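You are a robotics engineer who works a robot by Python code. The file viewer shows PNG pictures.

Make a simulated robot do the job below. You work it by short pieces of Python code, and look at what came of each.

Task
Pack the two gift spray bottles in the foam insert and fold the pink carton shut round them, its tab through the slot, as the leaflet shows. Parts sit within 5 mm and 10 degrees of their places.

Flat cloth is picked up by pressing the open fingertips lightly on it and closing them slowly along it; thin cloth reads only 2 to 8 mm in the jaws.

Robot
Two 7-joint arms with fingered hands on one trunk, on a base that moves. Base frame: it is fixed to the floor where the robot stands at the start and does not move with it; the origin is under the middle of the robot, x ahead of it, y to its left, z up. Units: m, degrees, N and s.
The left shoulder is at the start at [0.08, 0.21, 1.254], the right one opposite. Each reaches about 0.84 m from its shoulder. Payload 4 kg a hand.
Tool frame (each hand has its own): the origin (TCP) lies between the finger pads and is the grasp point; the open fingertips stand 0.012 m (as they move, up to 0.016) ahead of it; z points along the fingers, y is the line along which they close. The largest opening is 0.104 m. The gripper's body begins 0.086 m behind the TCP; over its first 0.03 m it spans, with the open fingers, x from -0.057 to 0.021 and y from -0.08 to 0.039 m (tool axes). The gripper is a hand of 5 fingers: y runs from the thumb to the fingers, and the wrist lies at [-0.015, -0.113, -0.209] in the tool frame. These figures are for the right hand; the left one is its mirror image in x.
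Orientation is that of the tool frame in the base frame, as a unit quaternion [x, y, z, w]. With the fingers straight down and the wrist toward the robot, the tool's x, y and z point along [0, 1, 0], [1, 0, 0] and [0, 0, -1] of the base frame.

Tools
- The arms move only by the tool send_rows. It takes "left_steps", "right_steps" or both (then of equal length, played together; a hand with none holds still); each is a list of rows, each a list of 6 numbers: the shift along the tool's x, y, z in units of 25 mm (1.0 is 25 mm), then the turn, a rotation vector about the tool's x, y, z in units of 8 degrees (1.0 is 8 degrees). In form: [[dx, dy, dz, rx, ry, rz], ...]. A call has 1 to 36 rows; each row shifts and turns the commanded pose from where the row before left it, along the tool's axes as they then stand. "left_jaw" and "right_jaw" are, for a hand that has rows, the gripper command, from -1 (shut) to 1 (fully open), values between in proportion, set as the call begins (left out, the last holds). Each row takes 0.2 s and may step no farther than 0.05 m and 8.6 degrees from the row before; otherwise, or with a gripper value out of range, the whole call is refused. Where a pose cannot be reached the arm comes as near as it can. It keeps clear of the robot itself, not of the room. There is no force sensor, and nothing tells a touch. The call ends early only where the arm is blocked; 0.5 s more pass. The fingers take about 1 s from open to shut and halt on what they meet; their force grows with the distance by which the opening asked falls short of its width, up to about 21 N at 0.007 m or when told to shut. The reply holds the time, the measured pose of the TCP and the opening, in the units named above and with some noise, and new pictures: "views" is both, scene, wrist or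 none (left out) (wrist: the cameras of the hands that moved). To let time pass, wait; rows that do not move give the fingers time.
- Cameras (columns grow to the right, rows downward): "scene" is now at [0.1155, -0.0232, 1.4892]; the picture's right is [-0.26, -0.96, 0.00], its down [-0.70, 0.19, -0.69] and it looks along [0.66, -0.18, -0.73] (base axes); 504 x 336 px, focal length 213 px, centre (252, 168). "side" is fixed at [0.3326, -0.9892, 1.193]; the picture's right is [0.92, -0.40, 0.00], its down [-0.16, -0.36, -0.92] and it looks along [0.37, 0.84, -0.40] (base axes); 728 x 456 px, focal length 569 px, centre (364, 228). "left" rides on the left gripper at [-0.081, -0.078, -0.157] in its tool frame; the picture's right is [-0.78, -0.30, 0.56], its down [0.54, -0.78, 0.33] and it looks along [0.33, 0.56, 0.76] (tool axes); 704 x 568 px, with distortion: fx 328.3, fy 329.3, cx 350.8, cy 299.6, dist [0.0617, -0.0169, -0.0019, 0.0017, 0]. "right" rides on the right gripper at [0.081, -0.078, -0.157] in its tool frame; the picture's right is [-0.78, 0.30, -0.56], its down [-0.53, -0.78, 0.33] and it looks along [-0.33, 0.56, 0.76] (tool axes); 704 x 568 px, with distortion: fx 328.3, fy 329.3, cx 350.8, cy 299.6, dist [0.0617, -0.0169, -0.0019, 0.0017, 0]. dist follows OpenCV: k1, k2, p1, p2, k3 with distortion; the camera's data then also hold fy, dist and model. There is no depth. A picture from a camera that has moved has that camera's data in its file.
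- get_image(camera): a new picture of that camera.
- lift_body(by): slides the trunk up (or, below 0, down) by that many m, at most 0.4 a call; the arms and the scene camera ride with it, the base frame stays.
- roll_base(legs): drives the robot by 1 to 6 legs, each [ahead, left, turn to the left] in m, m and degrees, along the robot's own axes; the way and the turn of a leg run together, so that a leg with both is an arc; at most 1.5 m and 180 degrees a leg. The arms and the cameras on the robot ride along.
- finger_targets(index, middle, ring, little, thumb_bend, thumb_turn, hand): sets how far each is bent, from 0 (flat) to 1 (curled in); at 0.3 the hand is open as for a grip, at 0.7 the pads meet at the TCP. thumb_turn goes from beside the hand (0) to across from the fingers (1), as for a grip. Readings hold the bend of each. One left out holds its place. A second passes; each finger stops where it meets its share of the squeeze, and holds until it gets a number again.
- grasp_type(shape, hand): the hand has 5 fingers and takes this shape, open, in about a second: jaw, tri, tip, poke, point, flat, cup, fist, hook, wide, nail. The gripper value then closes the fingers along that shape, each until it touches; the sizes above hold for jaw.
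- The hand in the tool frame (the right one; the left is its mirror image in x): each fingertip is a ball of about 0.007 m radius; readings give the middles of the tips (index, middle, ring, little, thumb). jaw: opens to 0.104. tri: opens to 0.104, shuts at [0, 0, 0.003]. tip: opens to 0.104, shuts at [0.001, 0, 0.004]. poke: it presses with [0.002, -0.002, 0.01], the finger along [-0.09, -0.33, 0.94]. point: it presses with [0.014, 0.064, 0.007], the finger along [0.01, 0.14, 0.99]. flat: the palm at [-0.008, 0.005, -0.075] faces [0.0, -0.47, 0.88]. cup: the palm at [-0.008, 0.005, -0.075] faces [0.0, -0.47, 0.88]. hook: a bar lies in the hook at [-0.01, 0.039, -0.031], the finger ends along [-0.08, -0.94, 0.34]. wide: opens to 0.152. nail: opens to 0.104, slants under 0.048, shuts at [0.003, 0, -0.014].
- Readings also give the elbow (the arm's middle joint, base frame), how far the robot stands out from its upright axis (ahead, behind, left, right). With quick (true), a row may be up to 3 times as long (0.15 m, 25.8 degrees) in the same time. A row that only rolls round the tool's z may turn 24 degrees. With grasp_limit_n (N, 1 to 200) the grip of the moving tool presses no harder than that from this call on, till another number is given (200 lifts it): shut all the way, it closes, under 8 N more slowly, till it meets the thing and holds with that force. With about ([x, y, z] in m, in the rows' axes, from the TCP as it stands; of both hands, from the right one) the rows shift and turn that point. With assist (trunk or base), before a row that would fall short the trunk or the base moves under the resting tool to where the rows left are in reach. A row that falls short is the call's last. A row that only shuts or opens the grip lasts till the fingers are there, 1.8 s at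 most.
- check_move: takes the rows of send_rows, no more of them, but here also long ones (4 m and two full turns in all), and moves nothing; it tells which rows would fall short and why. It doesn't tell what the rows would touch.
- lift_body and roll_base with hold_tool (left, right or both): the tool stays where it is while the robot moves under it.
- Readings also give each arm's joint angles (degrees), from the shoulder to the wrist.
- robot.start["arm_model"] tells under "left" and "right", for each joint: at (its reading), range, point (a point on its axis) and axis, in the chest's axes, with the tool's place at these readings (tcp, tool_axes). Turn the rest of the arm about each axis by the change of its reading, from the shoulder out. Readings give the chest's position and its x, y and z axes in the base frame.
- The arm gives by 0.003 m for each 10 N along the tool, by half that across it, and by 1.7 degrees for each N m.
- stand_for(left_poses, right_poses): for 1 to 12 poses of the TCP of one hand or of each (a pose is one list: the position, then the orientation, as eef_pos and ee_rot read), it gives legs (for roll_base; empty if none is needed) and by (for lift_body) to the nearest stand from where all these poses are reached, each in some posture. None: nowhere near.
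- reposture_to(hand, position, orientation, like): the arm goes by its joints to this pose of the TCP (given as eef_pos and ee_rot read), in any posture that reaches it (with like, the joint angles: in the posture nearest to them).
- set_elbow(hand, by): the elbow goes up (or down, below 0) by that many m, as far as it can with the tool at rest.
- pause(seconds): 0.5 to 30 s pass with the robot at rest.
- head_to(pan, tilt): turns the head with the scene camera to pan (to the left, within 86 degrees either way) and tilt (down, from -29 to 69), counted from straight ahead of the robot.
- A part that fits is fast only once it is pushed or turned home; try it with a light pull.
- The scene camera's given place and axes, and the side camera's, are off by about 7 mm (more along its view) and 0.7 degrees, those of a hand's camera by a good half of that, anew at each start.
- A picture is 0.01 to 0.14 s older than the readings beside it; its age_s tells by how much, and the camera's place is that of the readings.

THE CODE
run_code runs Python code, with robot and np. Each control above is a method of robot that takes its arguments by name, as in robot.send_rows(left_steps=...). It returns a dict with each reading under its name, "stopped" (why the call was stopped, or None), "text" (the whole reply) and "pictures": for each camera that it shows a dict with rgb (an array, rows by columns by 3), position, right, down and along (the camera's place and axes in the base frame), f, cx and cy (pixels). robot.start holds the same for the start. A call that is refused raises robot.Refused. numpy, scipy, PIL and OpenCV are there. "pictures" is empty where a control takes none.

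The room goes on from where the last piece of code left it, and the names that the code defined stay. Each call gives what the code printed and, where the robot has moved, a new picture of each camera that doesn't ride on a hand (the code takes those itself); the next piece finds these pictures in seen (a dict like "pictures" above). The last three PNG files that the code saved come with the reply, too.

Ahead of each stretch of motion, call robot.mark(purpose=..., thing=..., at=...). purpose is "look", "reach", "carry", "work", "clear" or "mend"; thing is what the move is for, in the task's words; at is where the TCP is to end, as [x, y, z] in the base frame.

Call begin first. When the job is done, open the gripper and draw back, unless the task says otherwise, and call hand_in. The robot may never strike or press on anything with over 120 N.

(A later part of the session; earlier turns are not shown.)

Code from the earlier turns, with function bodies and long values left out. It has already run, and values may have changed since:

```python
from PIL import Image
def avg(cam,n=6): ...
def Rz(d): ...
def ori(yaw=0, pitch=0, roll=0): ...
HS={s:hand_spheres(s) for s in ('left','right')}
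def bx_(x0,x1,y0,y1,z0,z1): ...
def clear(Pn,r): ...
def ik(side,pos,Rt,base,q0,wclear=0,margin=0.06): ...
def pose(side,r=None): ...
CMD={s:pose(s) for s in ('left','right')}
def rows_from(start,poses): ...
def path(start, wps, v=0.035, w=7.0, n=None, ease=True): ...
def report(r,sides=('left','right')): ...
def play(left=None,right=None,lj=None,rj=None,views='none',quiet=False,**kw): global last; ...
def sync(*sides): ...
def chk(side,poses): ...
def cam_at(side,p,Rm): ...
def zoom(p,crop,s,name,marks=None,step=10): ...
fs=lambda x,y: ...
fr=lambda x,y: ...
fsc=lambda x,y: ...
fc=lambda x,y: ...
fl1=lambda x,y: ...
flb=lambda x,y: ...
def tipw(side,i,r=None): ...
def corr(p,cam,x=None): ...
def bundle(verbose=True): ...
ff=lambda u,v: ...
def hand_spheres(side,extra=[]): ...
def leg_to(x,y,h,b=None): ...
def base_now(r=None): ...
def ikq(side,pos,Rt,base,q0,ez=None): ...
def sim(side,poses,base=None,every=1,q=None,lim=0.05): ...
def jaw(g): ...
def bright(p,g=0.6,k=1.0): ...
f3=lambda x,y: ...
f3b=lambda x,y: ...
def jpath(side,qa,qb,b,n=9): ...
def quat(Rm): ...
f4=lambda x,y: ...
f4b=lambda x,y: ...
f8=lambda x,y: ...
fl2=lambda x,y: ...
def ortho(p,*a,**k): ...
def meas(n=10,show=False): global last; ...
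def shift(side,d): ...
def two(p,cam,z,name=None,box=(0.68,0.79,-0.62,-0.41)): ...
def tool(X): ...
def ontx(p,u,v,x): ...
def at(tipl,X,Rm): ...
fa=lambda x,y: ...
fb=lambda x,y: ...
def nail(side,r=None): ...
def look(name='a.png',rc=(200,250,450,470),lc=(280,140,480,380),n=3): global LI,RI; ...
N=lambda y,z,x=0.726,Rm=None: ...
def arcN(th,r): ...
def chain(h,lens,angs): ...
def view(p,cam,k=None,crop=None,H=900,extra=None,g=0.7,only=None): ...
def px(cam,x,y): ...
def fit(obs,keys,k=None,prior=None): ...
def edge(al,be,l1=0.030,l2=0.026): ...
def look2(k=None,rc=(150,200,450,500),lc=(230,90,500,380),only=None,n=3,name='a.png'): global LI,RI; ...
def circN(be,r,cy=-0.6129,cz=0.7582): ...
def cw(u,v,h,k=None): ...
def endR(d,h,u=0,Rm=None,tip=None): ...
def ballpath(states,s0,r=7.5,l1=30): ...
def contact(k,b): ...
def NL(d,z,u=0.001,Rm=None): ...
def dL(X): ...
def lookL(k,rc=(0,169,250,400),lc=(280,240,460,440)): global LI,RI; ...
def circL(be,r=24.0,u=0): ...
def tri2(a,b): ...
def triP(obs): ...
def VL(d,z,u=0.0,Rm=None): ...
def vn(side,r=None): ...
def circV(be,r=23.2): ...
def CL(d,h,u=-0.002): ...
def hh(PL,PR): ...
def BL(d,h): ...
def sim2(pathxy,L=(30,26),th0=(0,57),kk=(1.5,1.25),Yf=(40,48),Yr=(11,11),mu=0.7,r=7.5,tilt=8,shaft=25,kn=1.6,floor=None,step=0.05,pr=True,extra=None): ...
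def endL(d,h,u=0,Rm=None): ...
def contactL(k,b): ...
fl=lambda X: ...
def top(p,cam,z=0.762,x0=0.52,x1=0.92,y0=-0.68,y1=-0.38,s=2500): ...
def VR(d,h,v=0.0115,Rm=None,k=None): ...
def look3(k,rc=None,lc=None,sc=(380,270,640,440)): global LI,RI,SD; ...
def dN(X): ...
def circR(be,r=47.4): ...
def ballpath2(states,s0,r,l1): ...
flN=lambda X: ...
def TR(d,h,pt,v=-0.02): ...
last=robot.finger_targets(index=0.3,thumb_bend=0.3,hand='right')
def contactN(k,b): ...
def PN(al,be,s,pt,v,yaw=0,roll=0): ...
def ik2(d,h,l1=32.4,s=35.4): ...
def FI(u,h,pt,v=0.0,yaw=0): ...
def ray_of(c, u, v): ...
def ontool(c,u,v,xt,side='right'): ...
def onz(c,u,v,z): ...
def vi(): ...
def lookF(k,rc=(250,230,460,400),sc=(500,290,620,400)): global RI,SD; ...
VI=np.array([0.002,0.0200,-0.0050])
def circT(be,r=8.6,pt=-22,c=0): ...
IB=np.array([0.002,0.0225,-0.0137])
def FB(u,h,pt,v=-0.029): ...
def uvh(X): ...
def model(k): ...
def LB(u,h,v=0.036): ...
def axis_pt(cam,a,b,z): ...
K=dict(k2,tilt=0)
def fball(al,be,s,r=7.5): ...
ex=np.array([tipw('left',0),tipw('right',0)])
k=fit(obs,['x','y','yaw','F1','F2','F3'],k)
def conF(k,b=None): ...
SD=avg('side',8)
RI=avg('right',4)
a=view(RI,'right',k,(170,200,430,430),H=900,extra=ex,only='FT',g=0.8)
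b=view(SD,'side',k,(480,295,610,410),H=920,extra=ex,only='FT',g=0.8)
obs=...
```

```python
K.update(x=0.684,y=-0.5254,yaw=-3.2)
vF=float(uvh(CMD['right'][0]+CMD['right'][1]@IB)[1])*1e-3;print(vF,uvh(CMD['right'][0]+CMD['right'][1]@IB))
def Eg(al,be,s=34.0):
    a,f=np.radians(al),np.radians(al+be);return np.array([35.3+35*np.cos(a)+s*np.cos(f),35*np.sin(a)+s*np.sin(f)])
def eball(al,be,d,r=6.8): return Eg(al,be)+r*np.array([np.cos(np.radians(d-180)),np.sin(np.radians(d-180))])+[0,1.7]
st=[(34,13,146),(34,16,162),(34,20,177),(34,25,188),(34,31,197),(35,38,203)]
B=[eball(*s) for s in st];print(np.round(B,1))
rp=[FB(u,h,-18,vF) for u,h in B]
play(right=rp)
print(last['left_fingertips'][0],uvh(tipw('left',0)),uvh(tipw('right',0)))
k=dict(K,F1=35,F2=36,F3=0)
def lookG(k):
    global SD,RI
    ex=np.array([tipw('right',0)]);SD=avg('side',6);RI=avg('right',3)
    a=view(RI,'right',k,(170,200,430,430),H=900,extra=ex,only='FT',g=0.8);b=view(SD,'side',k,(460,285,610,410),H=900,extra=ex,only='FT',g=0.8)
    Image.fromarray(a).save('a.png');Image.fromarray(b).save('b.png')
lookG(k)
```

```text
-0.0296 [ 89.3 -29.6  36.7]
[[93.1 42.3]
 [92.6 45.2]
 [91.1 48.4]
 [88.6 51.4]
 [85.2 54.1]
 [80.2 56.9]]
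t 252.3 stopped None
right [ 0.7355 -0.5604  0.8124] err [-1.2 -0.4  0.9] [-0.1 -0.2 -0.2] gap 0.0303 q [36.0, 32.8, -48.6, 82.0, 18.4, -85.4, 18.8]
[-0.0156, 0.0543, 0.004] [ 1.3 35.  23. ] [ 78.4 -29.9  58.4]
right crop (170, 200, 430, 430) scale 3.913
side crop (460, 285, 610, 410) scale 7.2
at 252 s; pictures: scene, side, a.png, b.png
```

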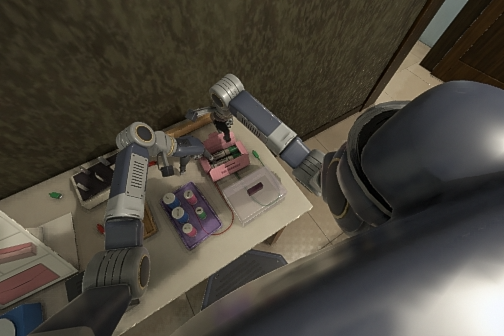

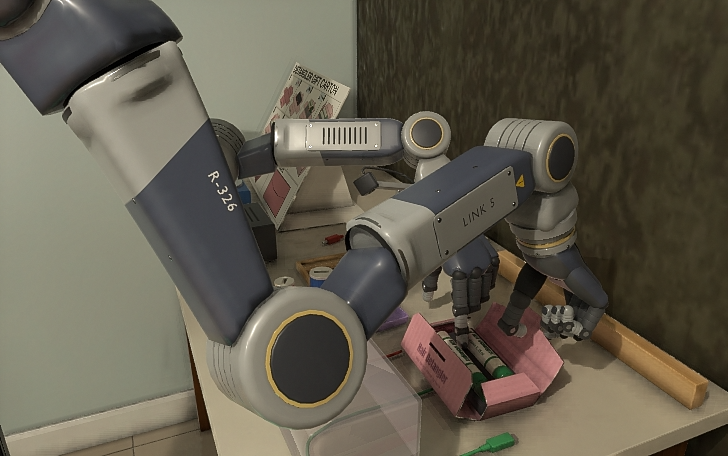

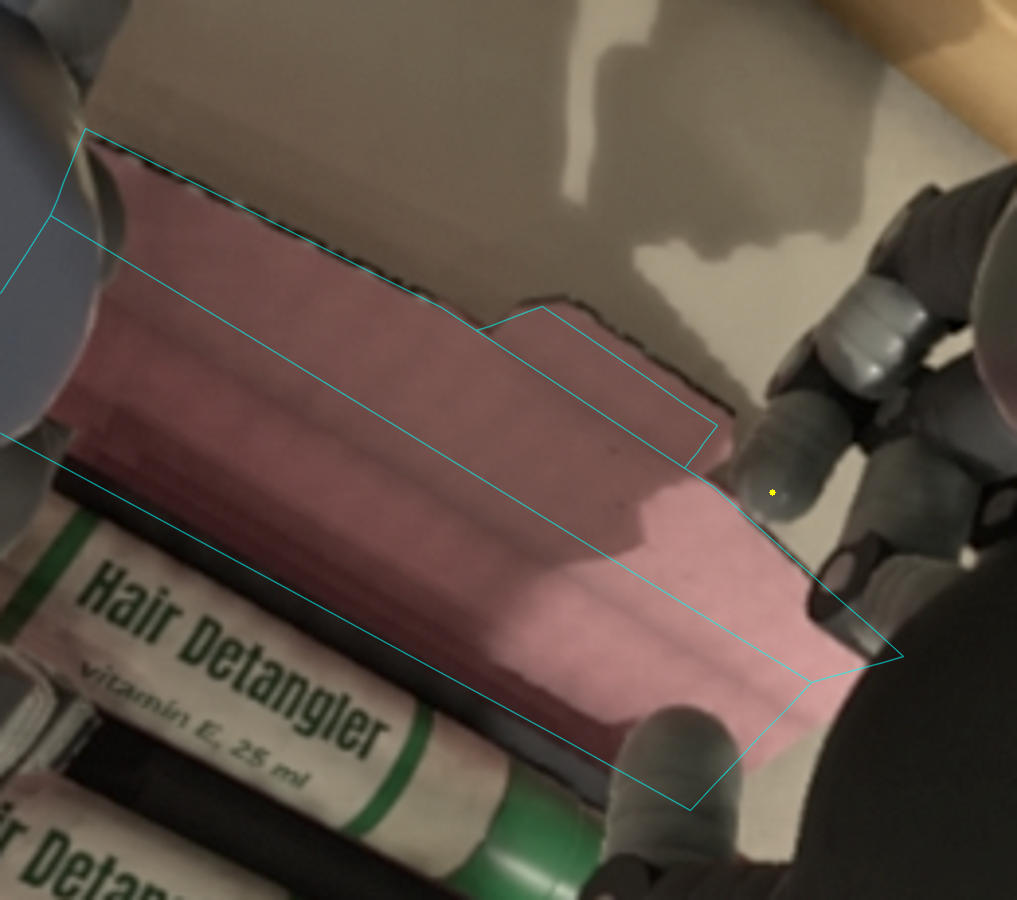

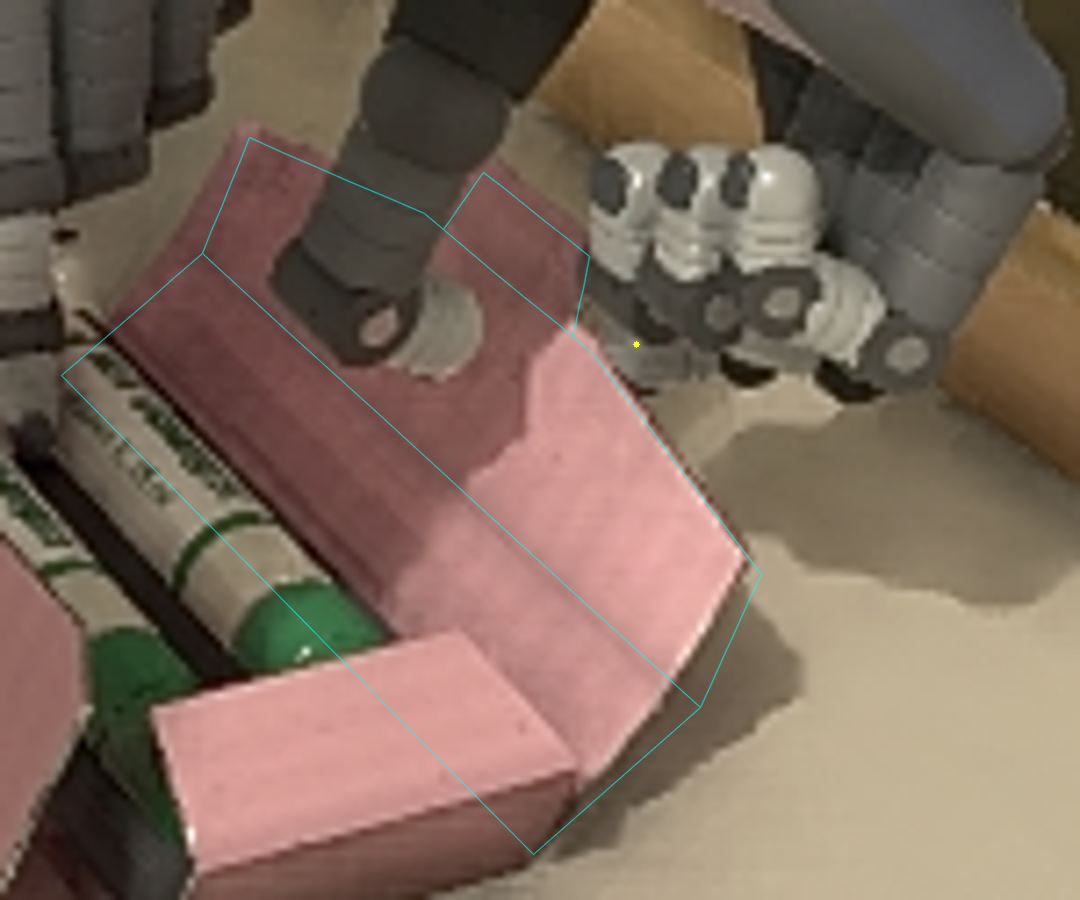

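```python
obs=[('F2l',px('right',88,138)),('T1l',px('right',568,297)),('T1r',px('right',735,413)),('T0l',px('right',484,335)),('F2r',px('side',745,555)),('F2l',px('side',245,124)),('T1l',px('side',496,160)),('R1f',px('side',578,770)),('R1n',px('side',198,873)),('F1r',px('side',662,690))]
k=fit(obs,['x','y','yaw','F1','F2'],dict(K,F1=50,F2=10,F3=0));print(conF(k))
ex=np.array([tipw('right',0)])
a=view(RI,'right',k,(290,260,410,380),H=840,extra=ex,only='FT',g=0.6);b=view(SD,'side',k,(520,310,580,400),H=840,extra=ex,only='FT',g=0.6)
Image.fromarray(np.hstack([a,b])).save('a.png')
```

```text
{'x': 0.6822, 'y': -0.5259, 'yaw': -3.7323, 'F1': 50.0459, 'F2': 7.4788} res px [-1.   0.1 -0.9 -0.6  0.6  0.9  1.3 -0.   0.9  0.8  0.  -0.2  0.7  0.5 -0.  -1.1 -0.6 -0.6  0.3 -0.1]
('ball', array([ 80.4, -28.6,  58.4]), 's', np.float64(38.8), 'n', np.float64(2.2), 'edge s', np.float64(34.1))
right crop (290, 260, 410, 380) scale 7.0
side crop (520, 310, 580, 400) scale 9.333
at 252 s; pictures: a.png
```

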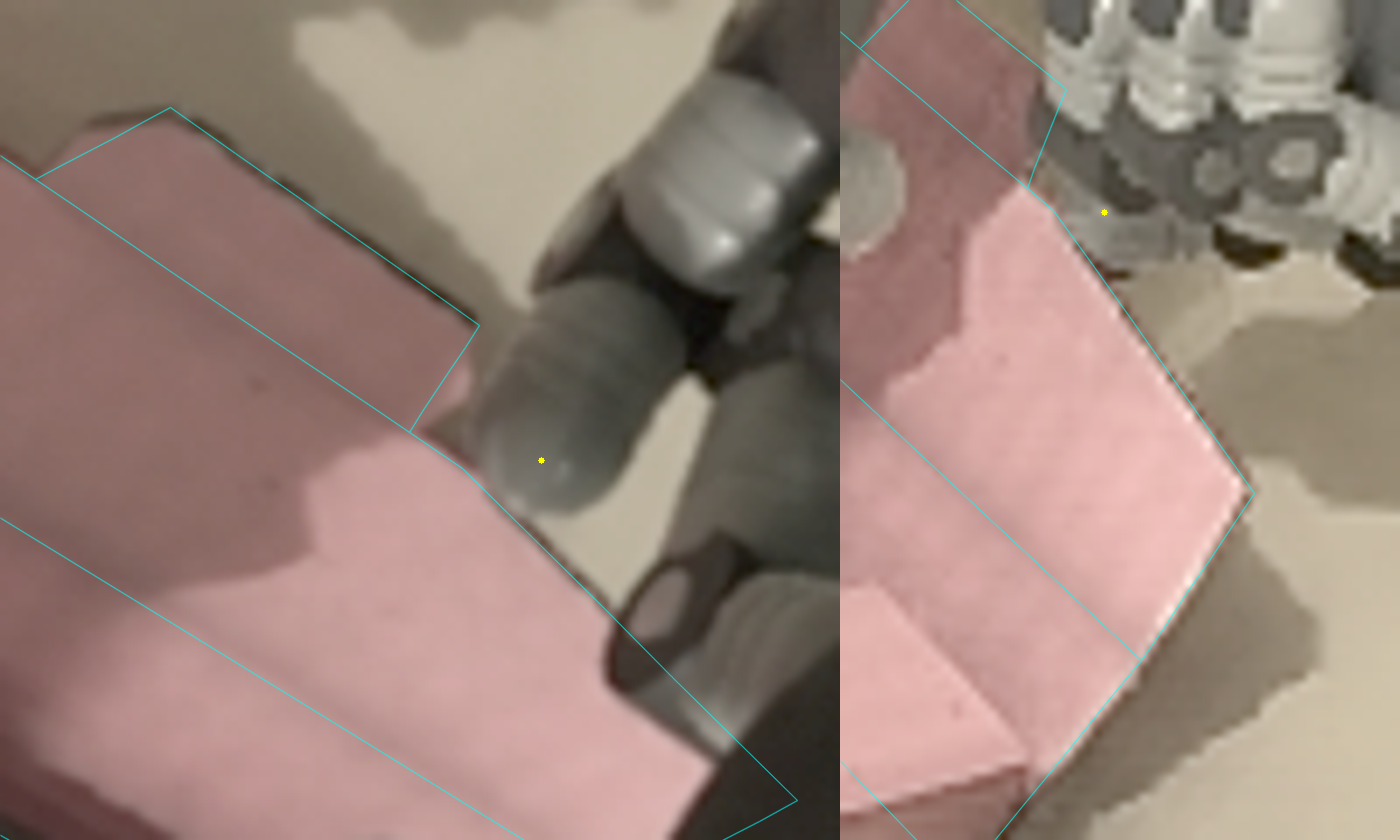

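```python
K.update(x=k['x'],y=k['y'],yaw=k['yaw'])
vE=float(uvh(tipw('right',0))[1])*1e-3
E0=Eg(k['F1'],k['F2'],34.1);p,Rm=pose('right')
NT=CMD['right'][1].T@(cw(E0[0]*1e-3,vE,E0[1]*1e-3)-p);print('notch',NT)
def FE(al,be,pre,d,pt):
    e=Eg(al,be,34.1)+pre*np.array([np.cos(np.radians(d)),np.sin(np.radians(d))])
    return at(NT,cw(e[0]*1e-3,vE,e[1]*1e-3),ori(-3.2,pt,0))
st=[(50,10,1.0,220,-16),(50,15,2.0,225,-14),(49.5,22,3,228,-12),(49,30,3.5,229,-10),(49,39,3.3,229,-8),(50,50,2.6,230,-7)]
rp=[FE(*s) for s in st]
Lp=(CMD['left'][0]+[0.0005,0,-0.0015],CMD['left'][1])
print([hh(Lp,P_)[0] for P_ in rp],np.round([P_[0]-CMD['right'][0] for P_ in rp],4))
play(right=rp,left=[Lp])
print(last['left_fingertips'][0],uvh(tipw('left',0)),uvh(tipw('right',0)))
k=dict(K,F1=50,F2=48,F3=0);lookG(k)
```

```text
notch [ 0.0022  0.0185 -0.01  ]
[np.float64(0.0512), np.float64(0.0516), np.float64(0.0528), np.float64(0.0547), np.float64(0.0578), np.float64(0.0615)] [[-0.003  -0.0003  0.0003]
 [-0.0062 -0.0001  0.0002]
 [-0.0099  0.0002 -0.0001]
 [-0.014   0.0004 -0.0003]
 [-0.019   0.0008 -0.0002]
 [-0.0259  0.0012 -0.0001]]
t 253.8 stopped None
left [ 0.7033 -0.4364  0.7859] err [-2.5 -0.5  3.3] [-0.7  0.  -0.6] gap 0.0989 q [-19.5, 39.4, -11.1, 52.0, 40.3, -76.0, -68.6]
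right [ 0.7112 -0.5598  0.8122] err [ 0.4 -1.   0.9] [ 0.1 -0.5  0. ] gap 0.0302 q [45.8, 17.8, -51.9, 96.1, 7.2, -77.1, 14.1]
[-0.0156, 0.0543, 0.004] [ 2.6 35.6 20.5] [ 54.9 -29.7  62.3]
right crop (170, 200, 430, 430) scale 3.913
side crop (460, 285, 610, 410) scale 7.2
at 254 s; pictures: scene, side, a.png, b.png
```

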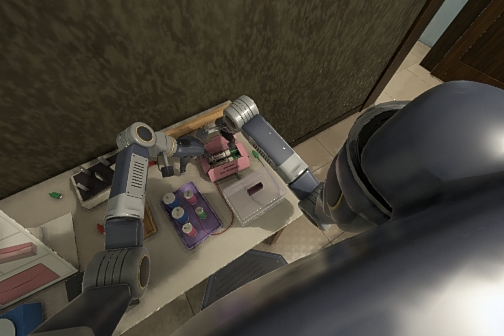

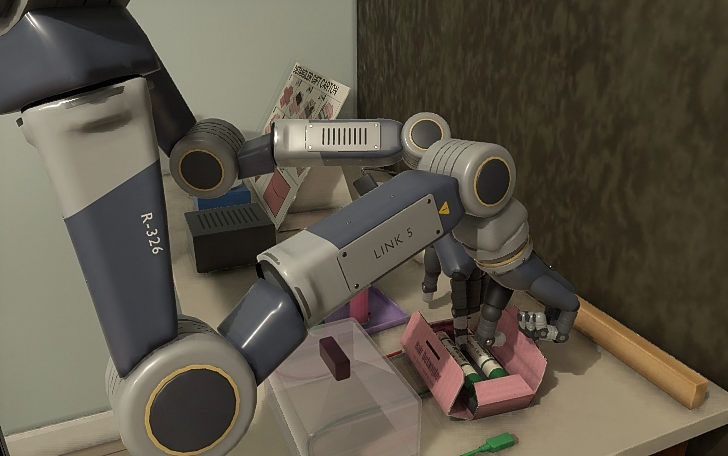

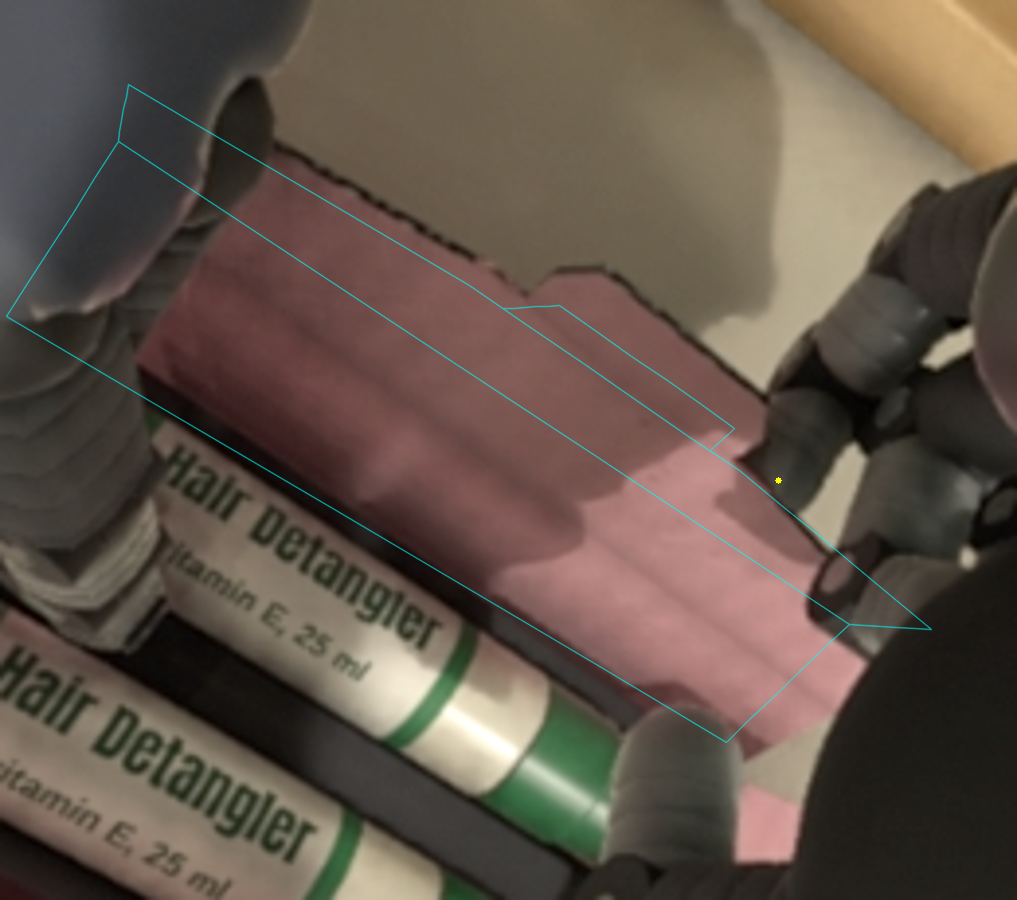

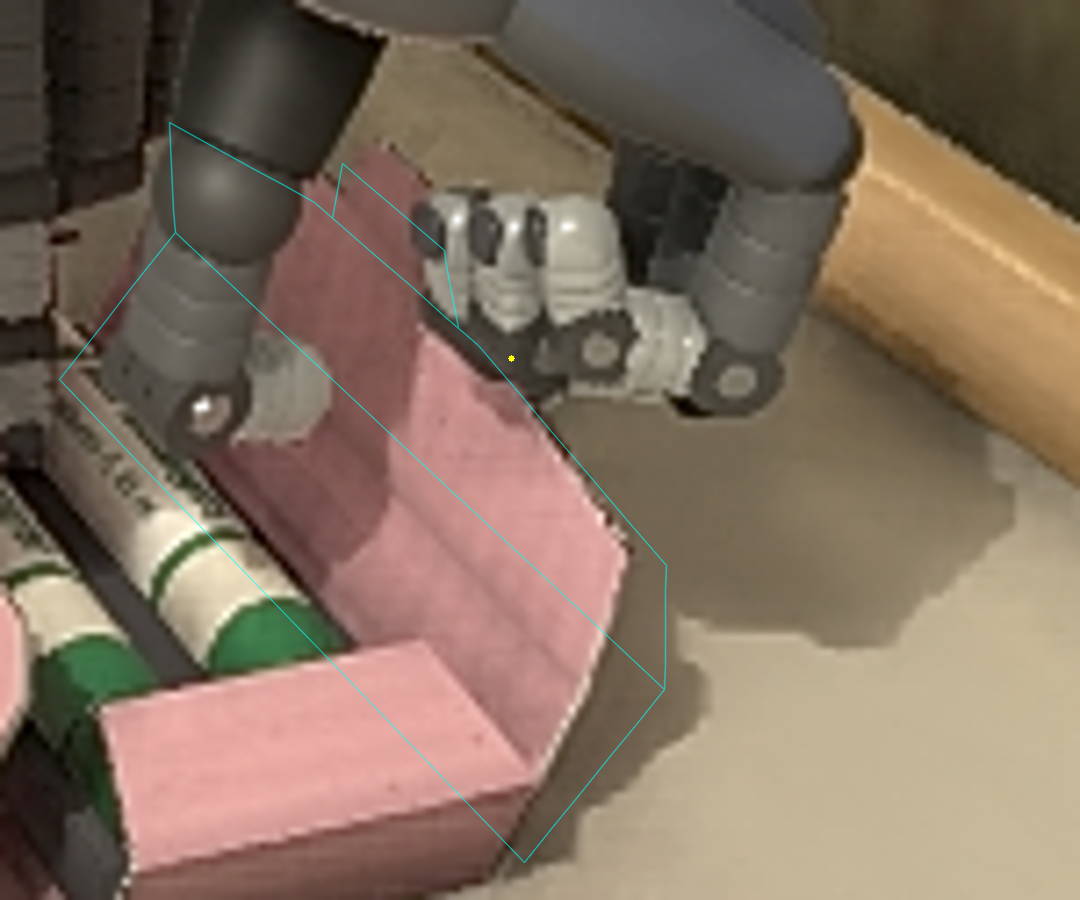

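```python
obs=[('T1l',px('right',610,266)),('T0l',px('right',530,297)),('F3l',px('right',492,262)),('F2r',px('side',628,546)),('T1l',px('side',385,143)),('R1f',px('side',533,774)),('R1n',px('side',137,868)),('R2n',px('side',100,710)),('F1r',px('side',583,688))]
LI=avg('left',3)
k=fit(obs,['x','y','yaw','F1','F2'],dict(K,F1=65,F2=10,F3=0));print(conF(k))
ex=np.array([tipw('right',0),tipw('left',0)])
Image.fromarray(np.hstack([view(RI,'right',k,(100,180,460,540),H=850,extra=ex),view(LI,'left',k,(200,90,480,430),H=850,extra=ex)])).save('a.png');Image.fromarray(view(SD,'side',k,(390,280,600,435),H=900,extra=ex)).save('b.png')
```

```text
{'x': 0.6794, 'y': -0.5239, 'yaw': -6.8875, 'F1': 68.6896, 'F2': 7.6654} res px [-1.2 -0.9  0.2 -0.6  1.3  1.7  0.7  0.6 -0.6 -1.   0.3 -0.1 -0.2 -0.5 -0.5  0.1 -0.2 -0.3]
('ball', array([ 59.5, -28.2,  62.3]), 's', np.float64(31.5), 'n', np.float64(4.2), 'edge s', np.float64(34.1))
right crop (100, 180, 460, 540) scale 2.361
left crop (200, 90, 480, 430) scale 2.5
side crop (390, 280, 600, 435) scale 5.806
at 254 s; pictures: a.png, b.png
```

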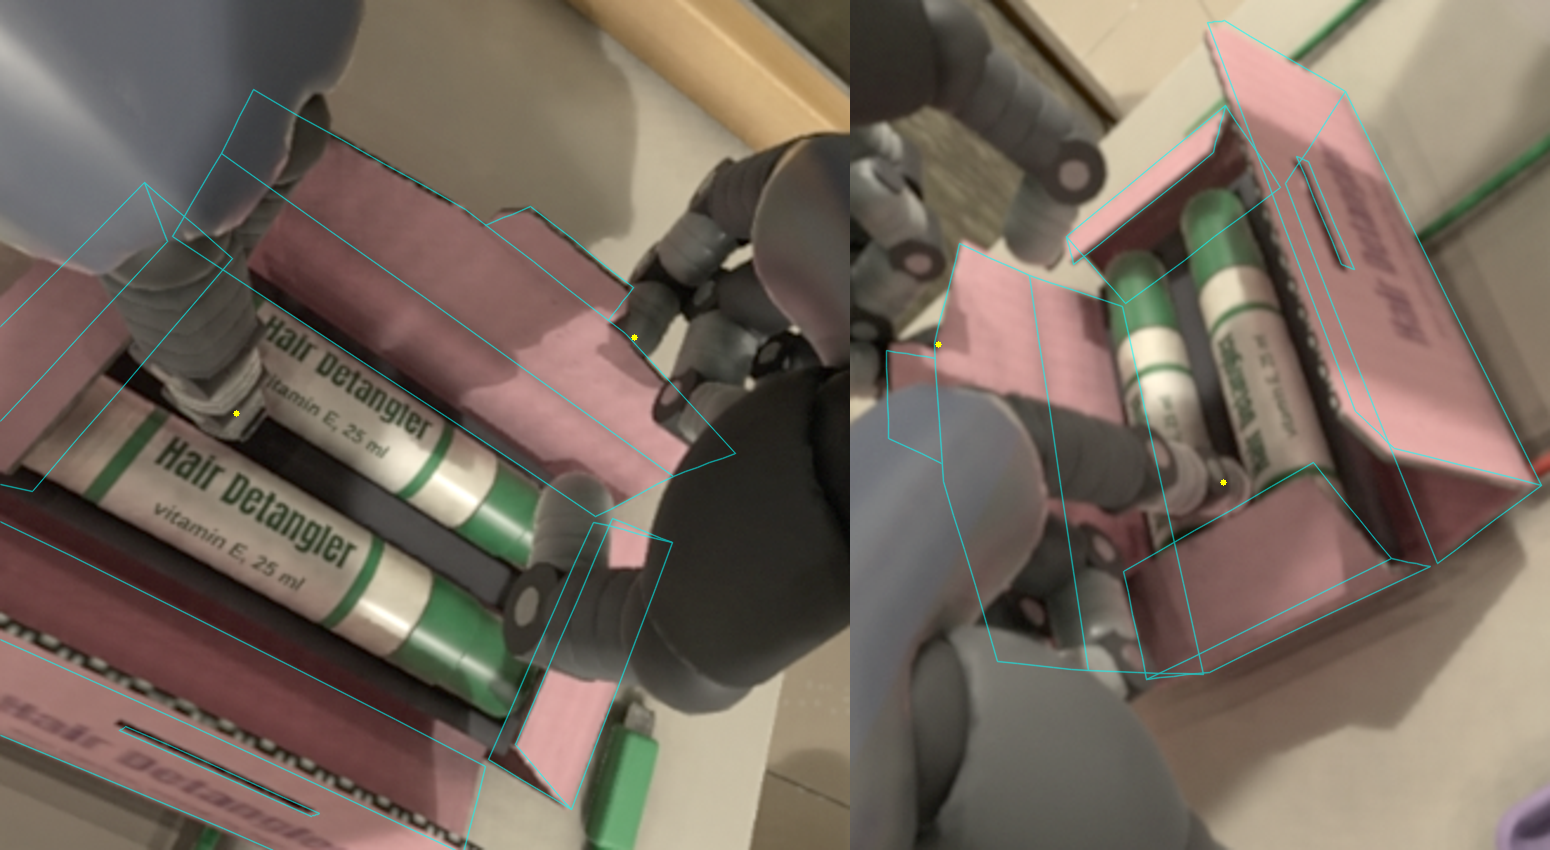

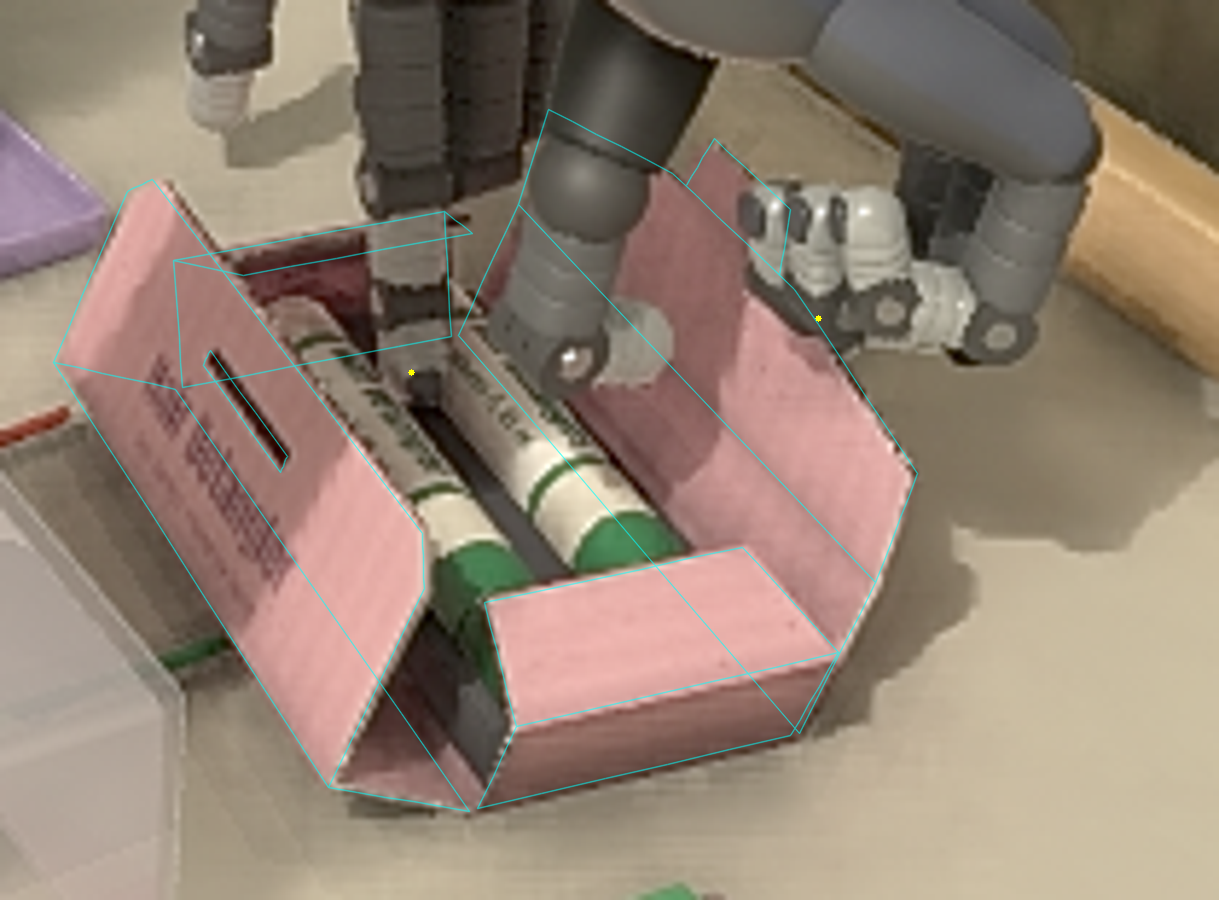

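```python
K=dict(k)
TLn=np.array(last['left_fingertips'][0]);L0=CMD['left'];XL=L0[0]+L0[1]@TLn;print(XL,uvh(XL))
lp=path(L0,[at(TLn,XL,ori(y,p_,0)) for y,p_ in [(-75,-2.5),(-55,-4),(-35,-5)]],n=9)
HSL=HS['left']
for P_ in lp[::2]+[lp[-1]]:
    print(P_[0].round(3),hh(P_,CMD['right'])[0],'thumb',(P_[0]+P_[1]@np.array(last['left_fingertips'][4])).round(3),'knuckles',[tuple(uvh(P_[0]+P_[1]@np.array(q))) for q in [(0.009,0.033,-0.025),(0.027,0.03,-0.03),(0.043,0.018,-0.043)]])
sim('left',lp,None,2);chk('left',lp)
def FT(al,be,ga,s,pt,v,n=0.5,yaw=None):
    a,f,g=np.radians([al,al+be,al+be+ga])
    if s<=35.2: e=np.array([35.3+35*np.cos(a)+s*np.cos(f)+n*np.sin(f),35*np.sin(a)+s*np.sin(f)-n*np.cos(f)])
    else: e=np.array([35.3+35*np.cos(a)+35.2*np.cos(f)+(s-35.2)*np.cos(g)+n*np.sin(g),35*np.sin(a)+35.2*np.sin(f)+(s-35.2)*np.sin(g)-n*np.cos(g)])
    return at(VI,cw(e[0]*1e-3,v*1e-3,e[1]*1e-3),ori(K['yaw'] if yaw is None else yaw,pt,0))
for st in [(68.7,7.7,0,23,-7,-19.5,1.5),(76,8,0,32,-7,-18,0.8),(85,8,8,39.2,-7,-12),(95,9,14,45.2,-7,-7),(95,30,50,45.2,-7,-7)]:
    P_=FT(*st);print(st,P_[0].round(4),hh(lp[-1],P_))
print(uvh(CMD['right'][0]+CMD['right'][1]@VI))
Image.fromarray(top(avg('scene',4),'scene',z=0.775,x0=0.5,x1=0.8,y0=-0.62,y1=-0.3)).save('a.png')
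Image.fromarray(view(avg('left',2),'left',False,(0,0,704,568),H=800)).save('b.png')
```

```text
[ 0.6902 -0.4901  0.7772] [ 6.7 34.9 16.6]
[ 0.702 -0.435  0.783] 0.0587 thumb [ 0.699 -0.377  0.783] knuckles [(np.float64(27.1), np.float64(59.4), np.float64(46.2)), (np.float64(44.3), np.float64(65.5), np.float64(51.3)), (np.float64(57.9), np.float64(79.8), np.float64(64.6))]
[ 0.688 -0.434  0.784] 0.047 thumb [ 0.671 -0.378  0.784] knuckles [(np.float64(20.7), np.float64(63.2), np.float64(46.6)), (np.float64(35.8), np.float64(73.3), np.float64(51.7)), (np.float64(45.5), np.float64(90.4), np.float64(65.2))]
[ 0.674 -0.436  0.785] 0.0354 thumb [ 0.643 -0.387  0.787] knuckles [(np.float64(13.4), np.float64(65.2), np.float64(47.0)), (np.float64(25.7), np.float64(78.7), np.float64(52.1)), (np.float64(31.0), np.float64(97.5), np.float64(65.9))]
[ 0.662 -0.442  0.786] 0.0263 thumb [ 0.619 -0.401  0.788] knuckles [(np.float64(6.1), np.float64(66.1), np.float64(47.2)), (np.float64(14.6), np.float64(82.2), np.float64(52.5)), (np.float64(15.2), np.float64(101.6), np.float64(66.4))]
[ 0.655 -0.446  0.786] 0.0217 thumb [ 0.608 -0.412  0.789] knuckles [(np.float64(1.8), np.float64(65.4), np.float64(47.3)), (np.float64(8.1), np.float64(82.4), np.float64(52.6)), (np.float64(6.1), np.float64(101.7), np.float64(66.6))]
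[ 0.655 -0.446  0.786] 0.0217 thumb [ 0.608 -0.412  0.789] knuckles [(np.float64(1.8), np.float64(65.4), np.float64(47.3)), (np.float64(8.1), np.float64(82.4), np.float64(52.6)), (np.float64(6.1), np.float64(101.7), np.float64(66.6))]
0 [ 0.7023 -0.435   0.7828] [-20.  38. -11.  54.  38. -74. -64.] elb [ 0.44 -0.19  0.97] 0.0 0.0 {'spools': 0.042}
2 [ 0.6883 -0.4339  0.7838] [-21.  31. -10.  65.  29. -71. -46.] elb [ 0.41 -0.19  0.95] 0.0 0.0 {'spools': 0.016}
4 [ 0.6743 -0.4364  0.7848] [-25.  26. -10.  73.  19. -68. -26.] elb [ 0.39 -0.18  0.94] 0.0 0.0 {'spools': -0.001}
6 [ 0.6616 -0.4418  0.7856] [-30.  23. -10.  77.   7. -67.  -6.] elb [ 0.37 -0.19  0.93] 0.0 0.0 {'spools': 0.012}
8 [ 0.6551 -0.4465  0.7859] [-32.  22. -10.  78.   1. -68.   6.] elb [ 0.37 -0.19  0.93] 0.0 0.0 {'spools': 0.022, 'cover': 0.046}
every row is in reach
left fingertips at the last pose, as now bent (base frame): [[0.69, -0.489, 0.778], [0.66, -0.439, 0.834], [0.668, -0.424, 0.842], [0.674, -0.415, 0.849], [0.607, -0.412, 0.789]]
(68.7, 7.7, 0, 23, -7, -19.5, 1.5) [ 0.711  -0.5493  0.8127] (np.float64(0.0152), array([ 0.015, -0.071, -0.153]), np.float64(0.043), array([ 0.081, -0.078, -0.157]), np.float64(0.025))
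(76, 8, 0, 32, -7, -18, 0.8) [ 0.7042 -0.547   0.8238] (np.float64(0.0153), array([ 0.015, -0.071, -0.153]), np.float64(0.043), array([ 0.081, -0.078, -0.157]), np.float64(0.025))
(85, 8, 8, 39.2, -7, -12) [ 0.6933 -0.5397  0.8321] (np.float64(0.0108), array([ 0.015, -0.071, -0.153]), np.float64(0.043), array([ 0.081, -0.078, -0.157]), np.float64(0.025))
(95, 9, 14, 45.2, -7, -7) [ 0.6773 -0.5327  0.8362] (np.float64(0.0051), array([ 0.015, -0.071, -0.153]), np.float64(0.043), array([ 0.081, -0.078, -0.157]), np.float64(0.025))
(95, 30, 50, 45.2, -7, -7) [ 0.6601 -0.5306  0.8231] (np.float64(-0.007), array([ 0.015, -0.071, -0.153]), np.float64(0.043), array([ 0.081, -0.078, -0.157]), np.float64(0.025))
[ 55.7 -27.6  53.3]
left crop (0, 0, 704, 568) scale 1.408
at 254 s; pictures: scene, side, a.png, b.png
```

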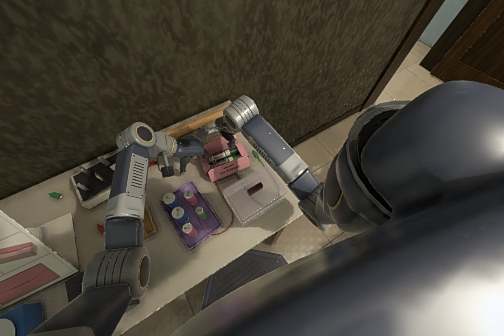

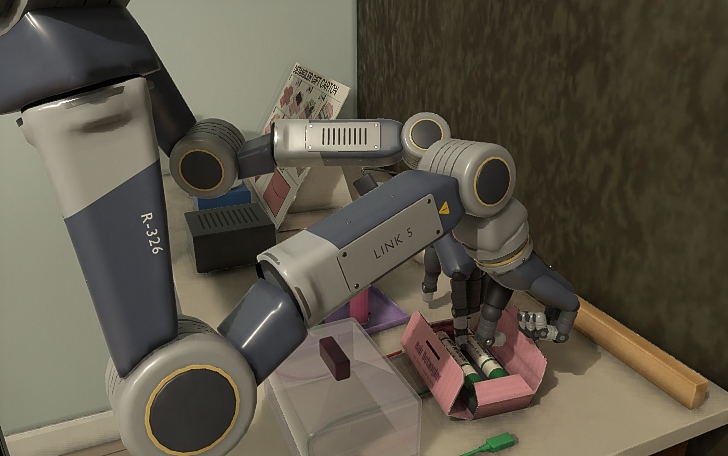

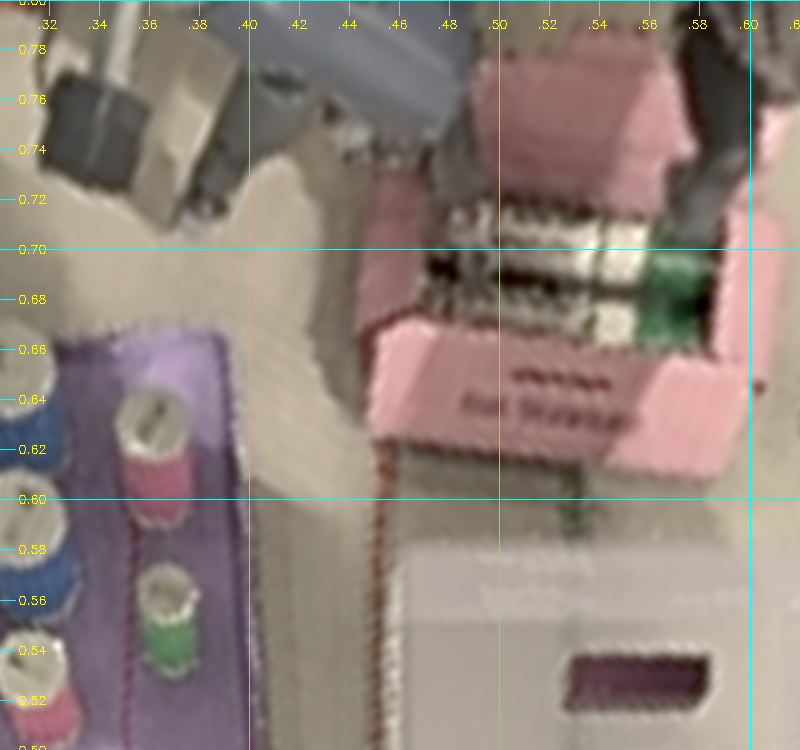

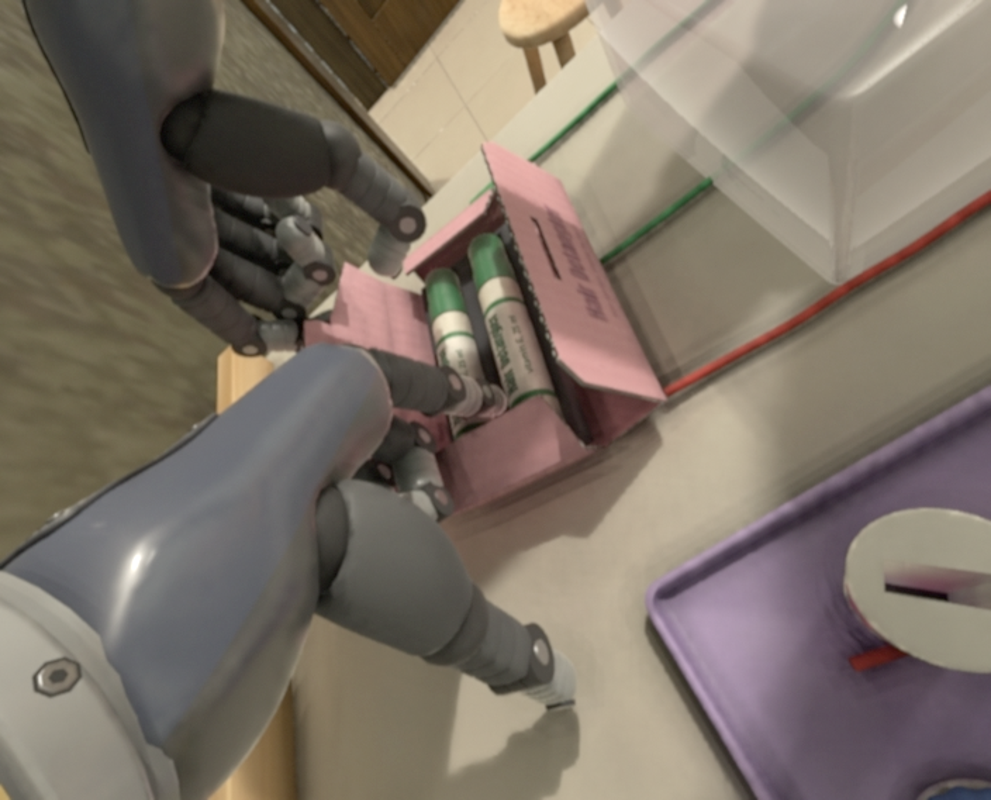

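```python
for ly in (-70,-60,-50,-40):
  for lpi in (-2,3):
    PL=at(TLn,XL,ori(ly,lpi,0))
    print('L',ly,lpi,[tuple(float(x) for x in uvh(PL[0]+PL[1]@np.array(q))) for q in [(0.009,0.033,-0.025),(0.027,0.03,-0.03),(0.043,0.018,-0.043)]],'thumb h',uvh(PL[0]+PL[1]@np.array(last['left_fingertips'][4]))[2])
    print('    ',[(ry,pt,float(min(hh(PL,FT(*st,pt,-7,yaw=ry))[0] for st in [(95,9,14,45.2),(95,33,50,45.2),(60,90,0,35)]))) for ry in (-7,10,25) for pt in (-5,-18)])
```

```text
L -70 -2 [(19.5, 64.1, 46.3), (34.3, 74.7, 51.4), (43.3, 92.3, 64.8)] thumb h 22.4
     [(-7, -5, 0.0168), (-7, -18, 0.0269), (10, -5, 0.0334), (10, -18, 0.0431), (25, -5, 0.0369), (25, -18, 0.0372)]
L -70 3 [(18.4, 66.3, 44.4), (32.9, 77.4, 49.3), (41.5, 95.9, 61.6)] thumb h 12.6
     [(-7, -5, 0.035), (-7, -18, 0.0429), (10, -5, 0.0494), (10, -18, 0.0501), (25, -5, 0.0432), (25, -18, 0.0432)]
L -60 -2 [(14.2, 65.8, 46.3), (26.9, 78.9, 51.4), (32.8, 97.7, 64.8)] thumb h 22.4
     [(-7, -5, 0.0113), (-7, -18, 0.0229), (10, -5, 0.0195), (10, -18, 0.0362), (25, -5, 0.0371), (25, -18, 0.0378)]
L -60 3 [(12.7, 67.9, 44.4), (25.2, 81.3, 49.3), (30.4, 101.0, 61.6)] thumb h 12.6
     [(-7, -5, 0.029), (-7, -18, 0.0393), (10, -5, 0.0373), (10, -18, 0.0504), (25, -5, 0.0433), (25, -18, 0.0438)]
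L -50 -2 [(8.7, 66.7, 46.3), (19.0, 81.7, 51.4), (21.5, 101.3, 64.8)] thumb h 22.4
     [(-7, -5, 0.0055), (-7, -18, 0.0206), (10, -5, 0.0077), (10, -18, 0.0285), (25, -5, 0.0235), (25, -18, 0.0343)]
L -50 3 [(6.9, 68.4, 44.4), (16.8, 83.8, 49.3), (18.5, 104.1, 61.6)] thumb h 12.6
     [(-7, -5, 0.0191), (-7, -18, 0.0375), (10, -5, 0.0258), (10, -18, 0.0437), (25, -5, 0.0403), (25, -18, 0.0439)]
L -40 -2 [(3.2, 66.5, 46.3), (10.7, 83.2, 51.4), (9.7, 102.9, 64.8)] thumb h 22.4
     [(-7, -5, -0.0044), (-7, -18, 0.0188), (10, -5, 0.0025), (10, -18, 0.022), (25, -5, 0.0078), (25, -18, 0.0296)]
L -40 3 [(1.1, 67.9, 44.4), (8.2, 84.8, 49.3), (6.3, 105.1, 61.6)] thumb h 12.6
     [(-7, -5, 0.0106), (-7, -18, 0.0354), (10, -5, 0.0198), (10, -18, 0.0378), (25, -5, 0.0253), (25, -18, 0.0435)]
at 254 s; pictures: none, as the robot has not moved
```

```python
XL2=cw(0.004,0.035,0.0168)
lp=path(L0,[at(TLn,XL+(XL2-XL)*f,ori(y,-2.5,0)) for f,y in [(0.5,-69),(1,-47)]],n=8)
R0=CMD['right']
W=[FT(69,7.7,0,23,-13,-21,1.6,yaw=0),FT(73,8,0,29,-17,-19,0.8,yaw=3),FT(80,8,4,35.2,-18,-17,0.5,yaw=5),FT(88,8,10,41,-18,-11,yaw=5),FT(95,9,15,45.2,-18,-6,yaw=5)]
rp=[R0]*6+path(R0,W,n=9)
lpp=lp+[lp[-1]]*7
print([float(hh(a,b)[0]) for a,b in zip(lpp,rp)])
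robot.mark(purpose='work',thing='pink carton: far wall up, bend the tab',at=[float(x) for x in W[-1][0]])
if min(hh(a,b)[0] for a,b in zip(lpp,rp))>0.012:
    play(left=lp,right=rp)
    print(last['left_fingertips'][0],uvh(tipw('left',0)),vi())
    k=dict(K,F1=94,F2=9,F3=15)
    def lookH(k):
        global SD,RI,LI
        p,Rm=pose('right');ex=np.array([p+Rm@(np.array(last['right_fingertips'][0])+[0,-0.003,0.0086]),tipw('left',0)]);SD=avg('side',6);RI=avg('right',3);LI=avg('left',3)
        a=view(RI,'right',k,(170,200,450,480),H=850,extra=ex,g=0.8);print('left at',a.shape[1])
        Image.fromarray(np.hstack([a,view(LI,'left',k,None,H=850,extra=ex)])).save('a.png');Image.fromarray(view(SD,'side',k,(400,275,580,430),H=930,extra=ex,g=0.8)).save('b.png')
    lookH(k)
```

```text
[0.059, 0.0539, 0.0491, 0.0451, 0.0417, 0.0385, 0.0366, 0.0376, 0.0404, 0.0438, 0.0476, 0.0487, 0.0442, 0.0404, 0.0385]
t 257.4 stopped None
left [ 0.6611 -0.4405  0.7864] err [-1.  -1.1  2.6] [-0.7 -0.6 -0.4] gap 0.0993 q [-27.5, 20.7, -10.7, 79.1, 11.2, -64.8, -12.5]
right [ 0.6761 -0.5361  0.8409] err [-1.4 -0.2  0.9] [-0.  -0.2  0.1] gap 0.0296 q [41.6, 25.8, -52.9, 97.9, 17.3, -93.8, 13.2]
[-0.0155, 0.0544, 0.0041] [ 3.  33.5 20.2] [16.2 -7.4 80.5]
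right crop (170, 200, 450, 480) scale 3.036
left at 850
left crop (246, 72, 534, 395) scale 2.632
side crop (400, 275, 580, 430) scale 6.0
at 257 s; pictures: scene, side, a.png, b.png
```

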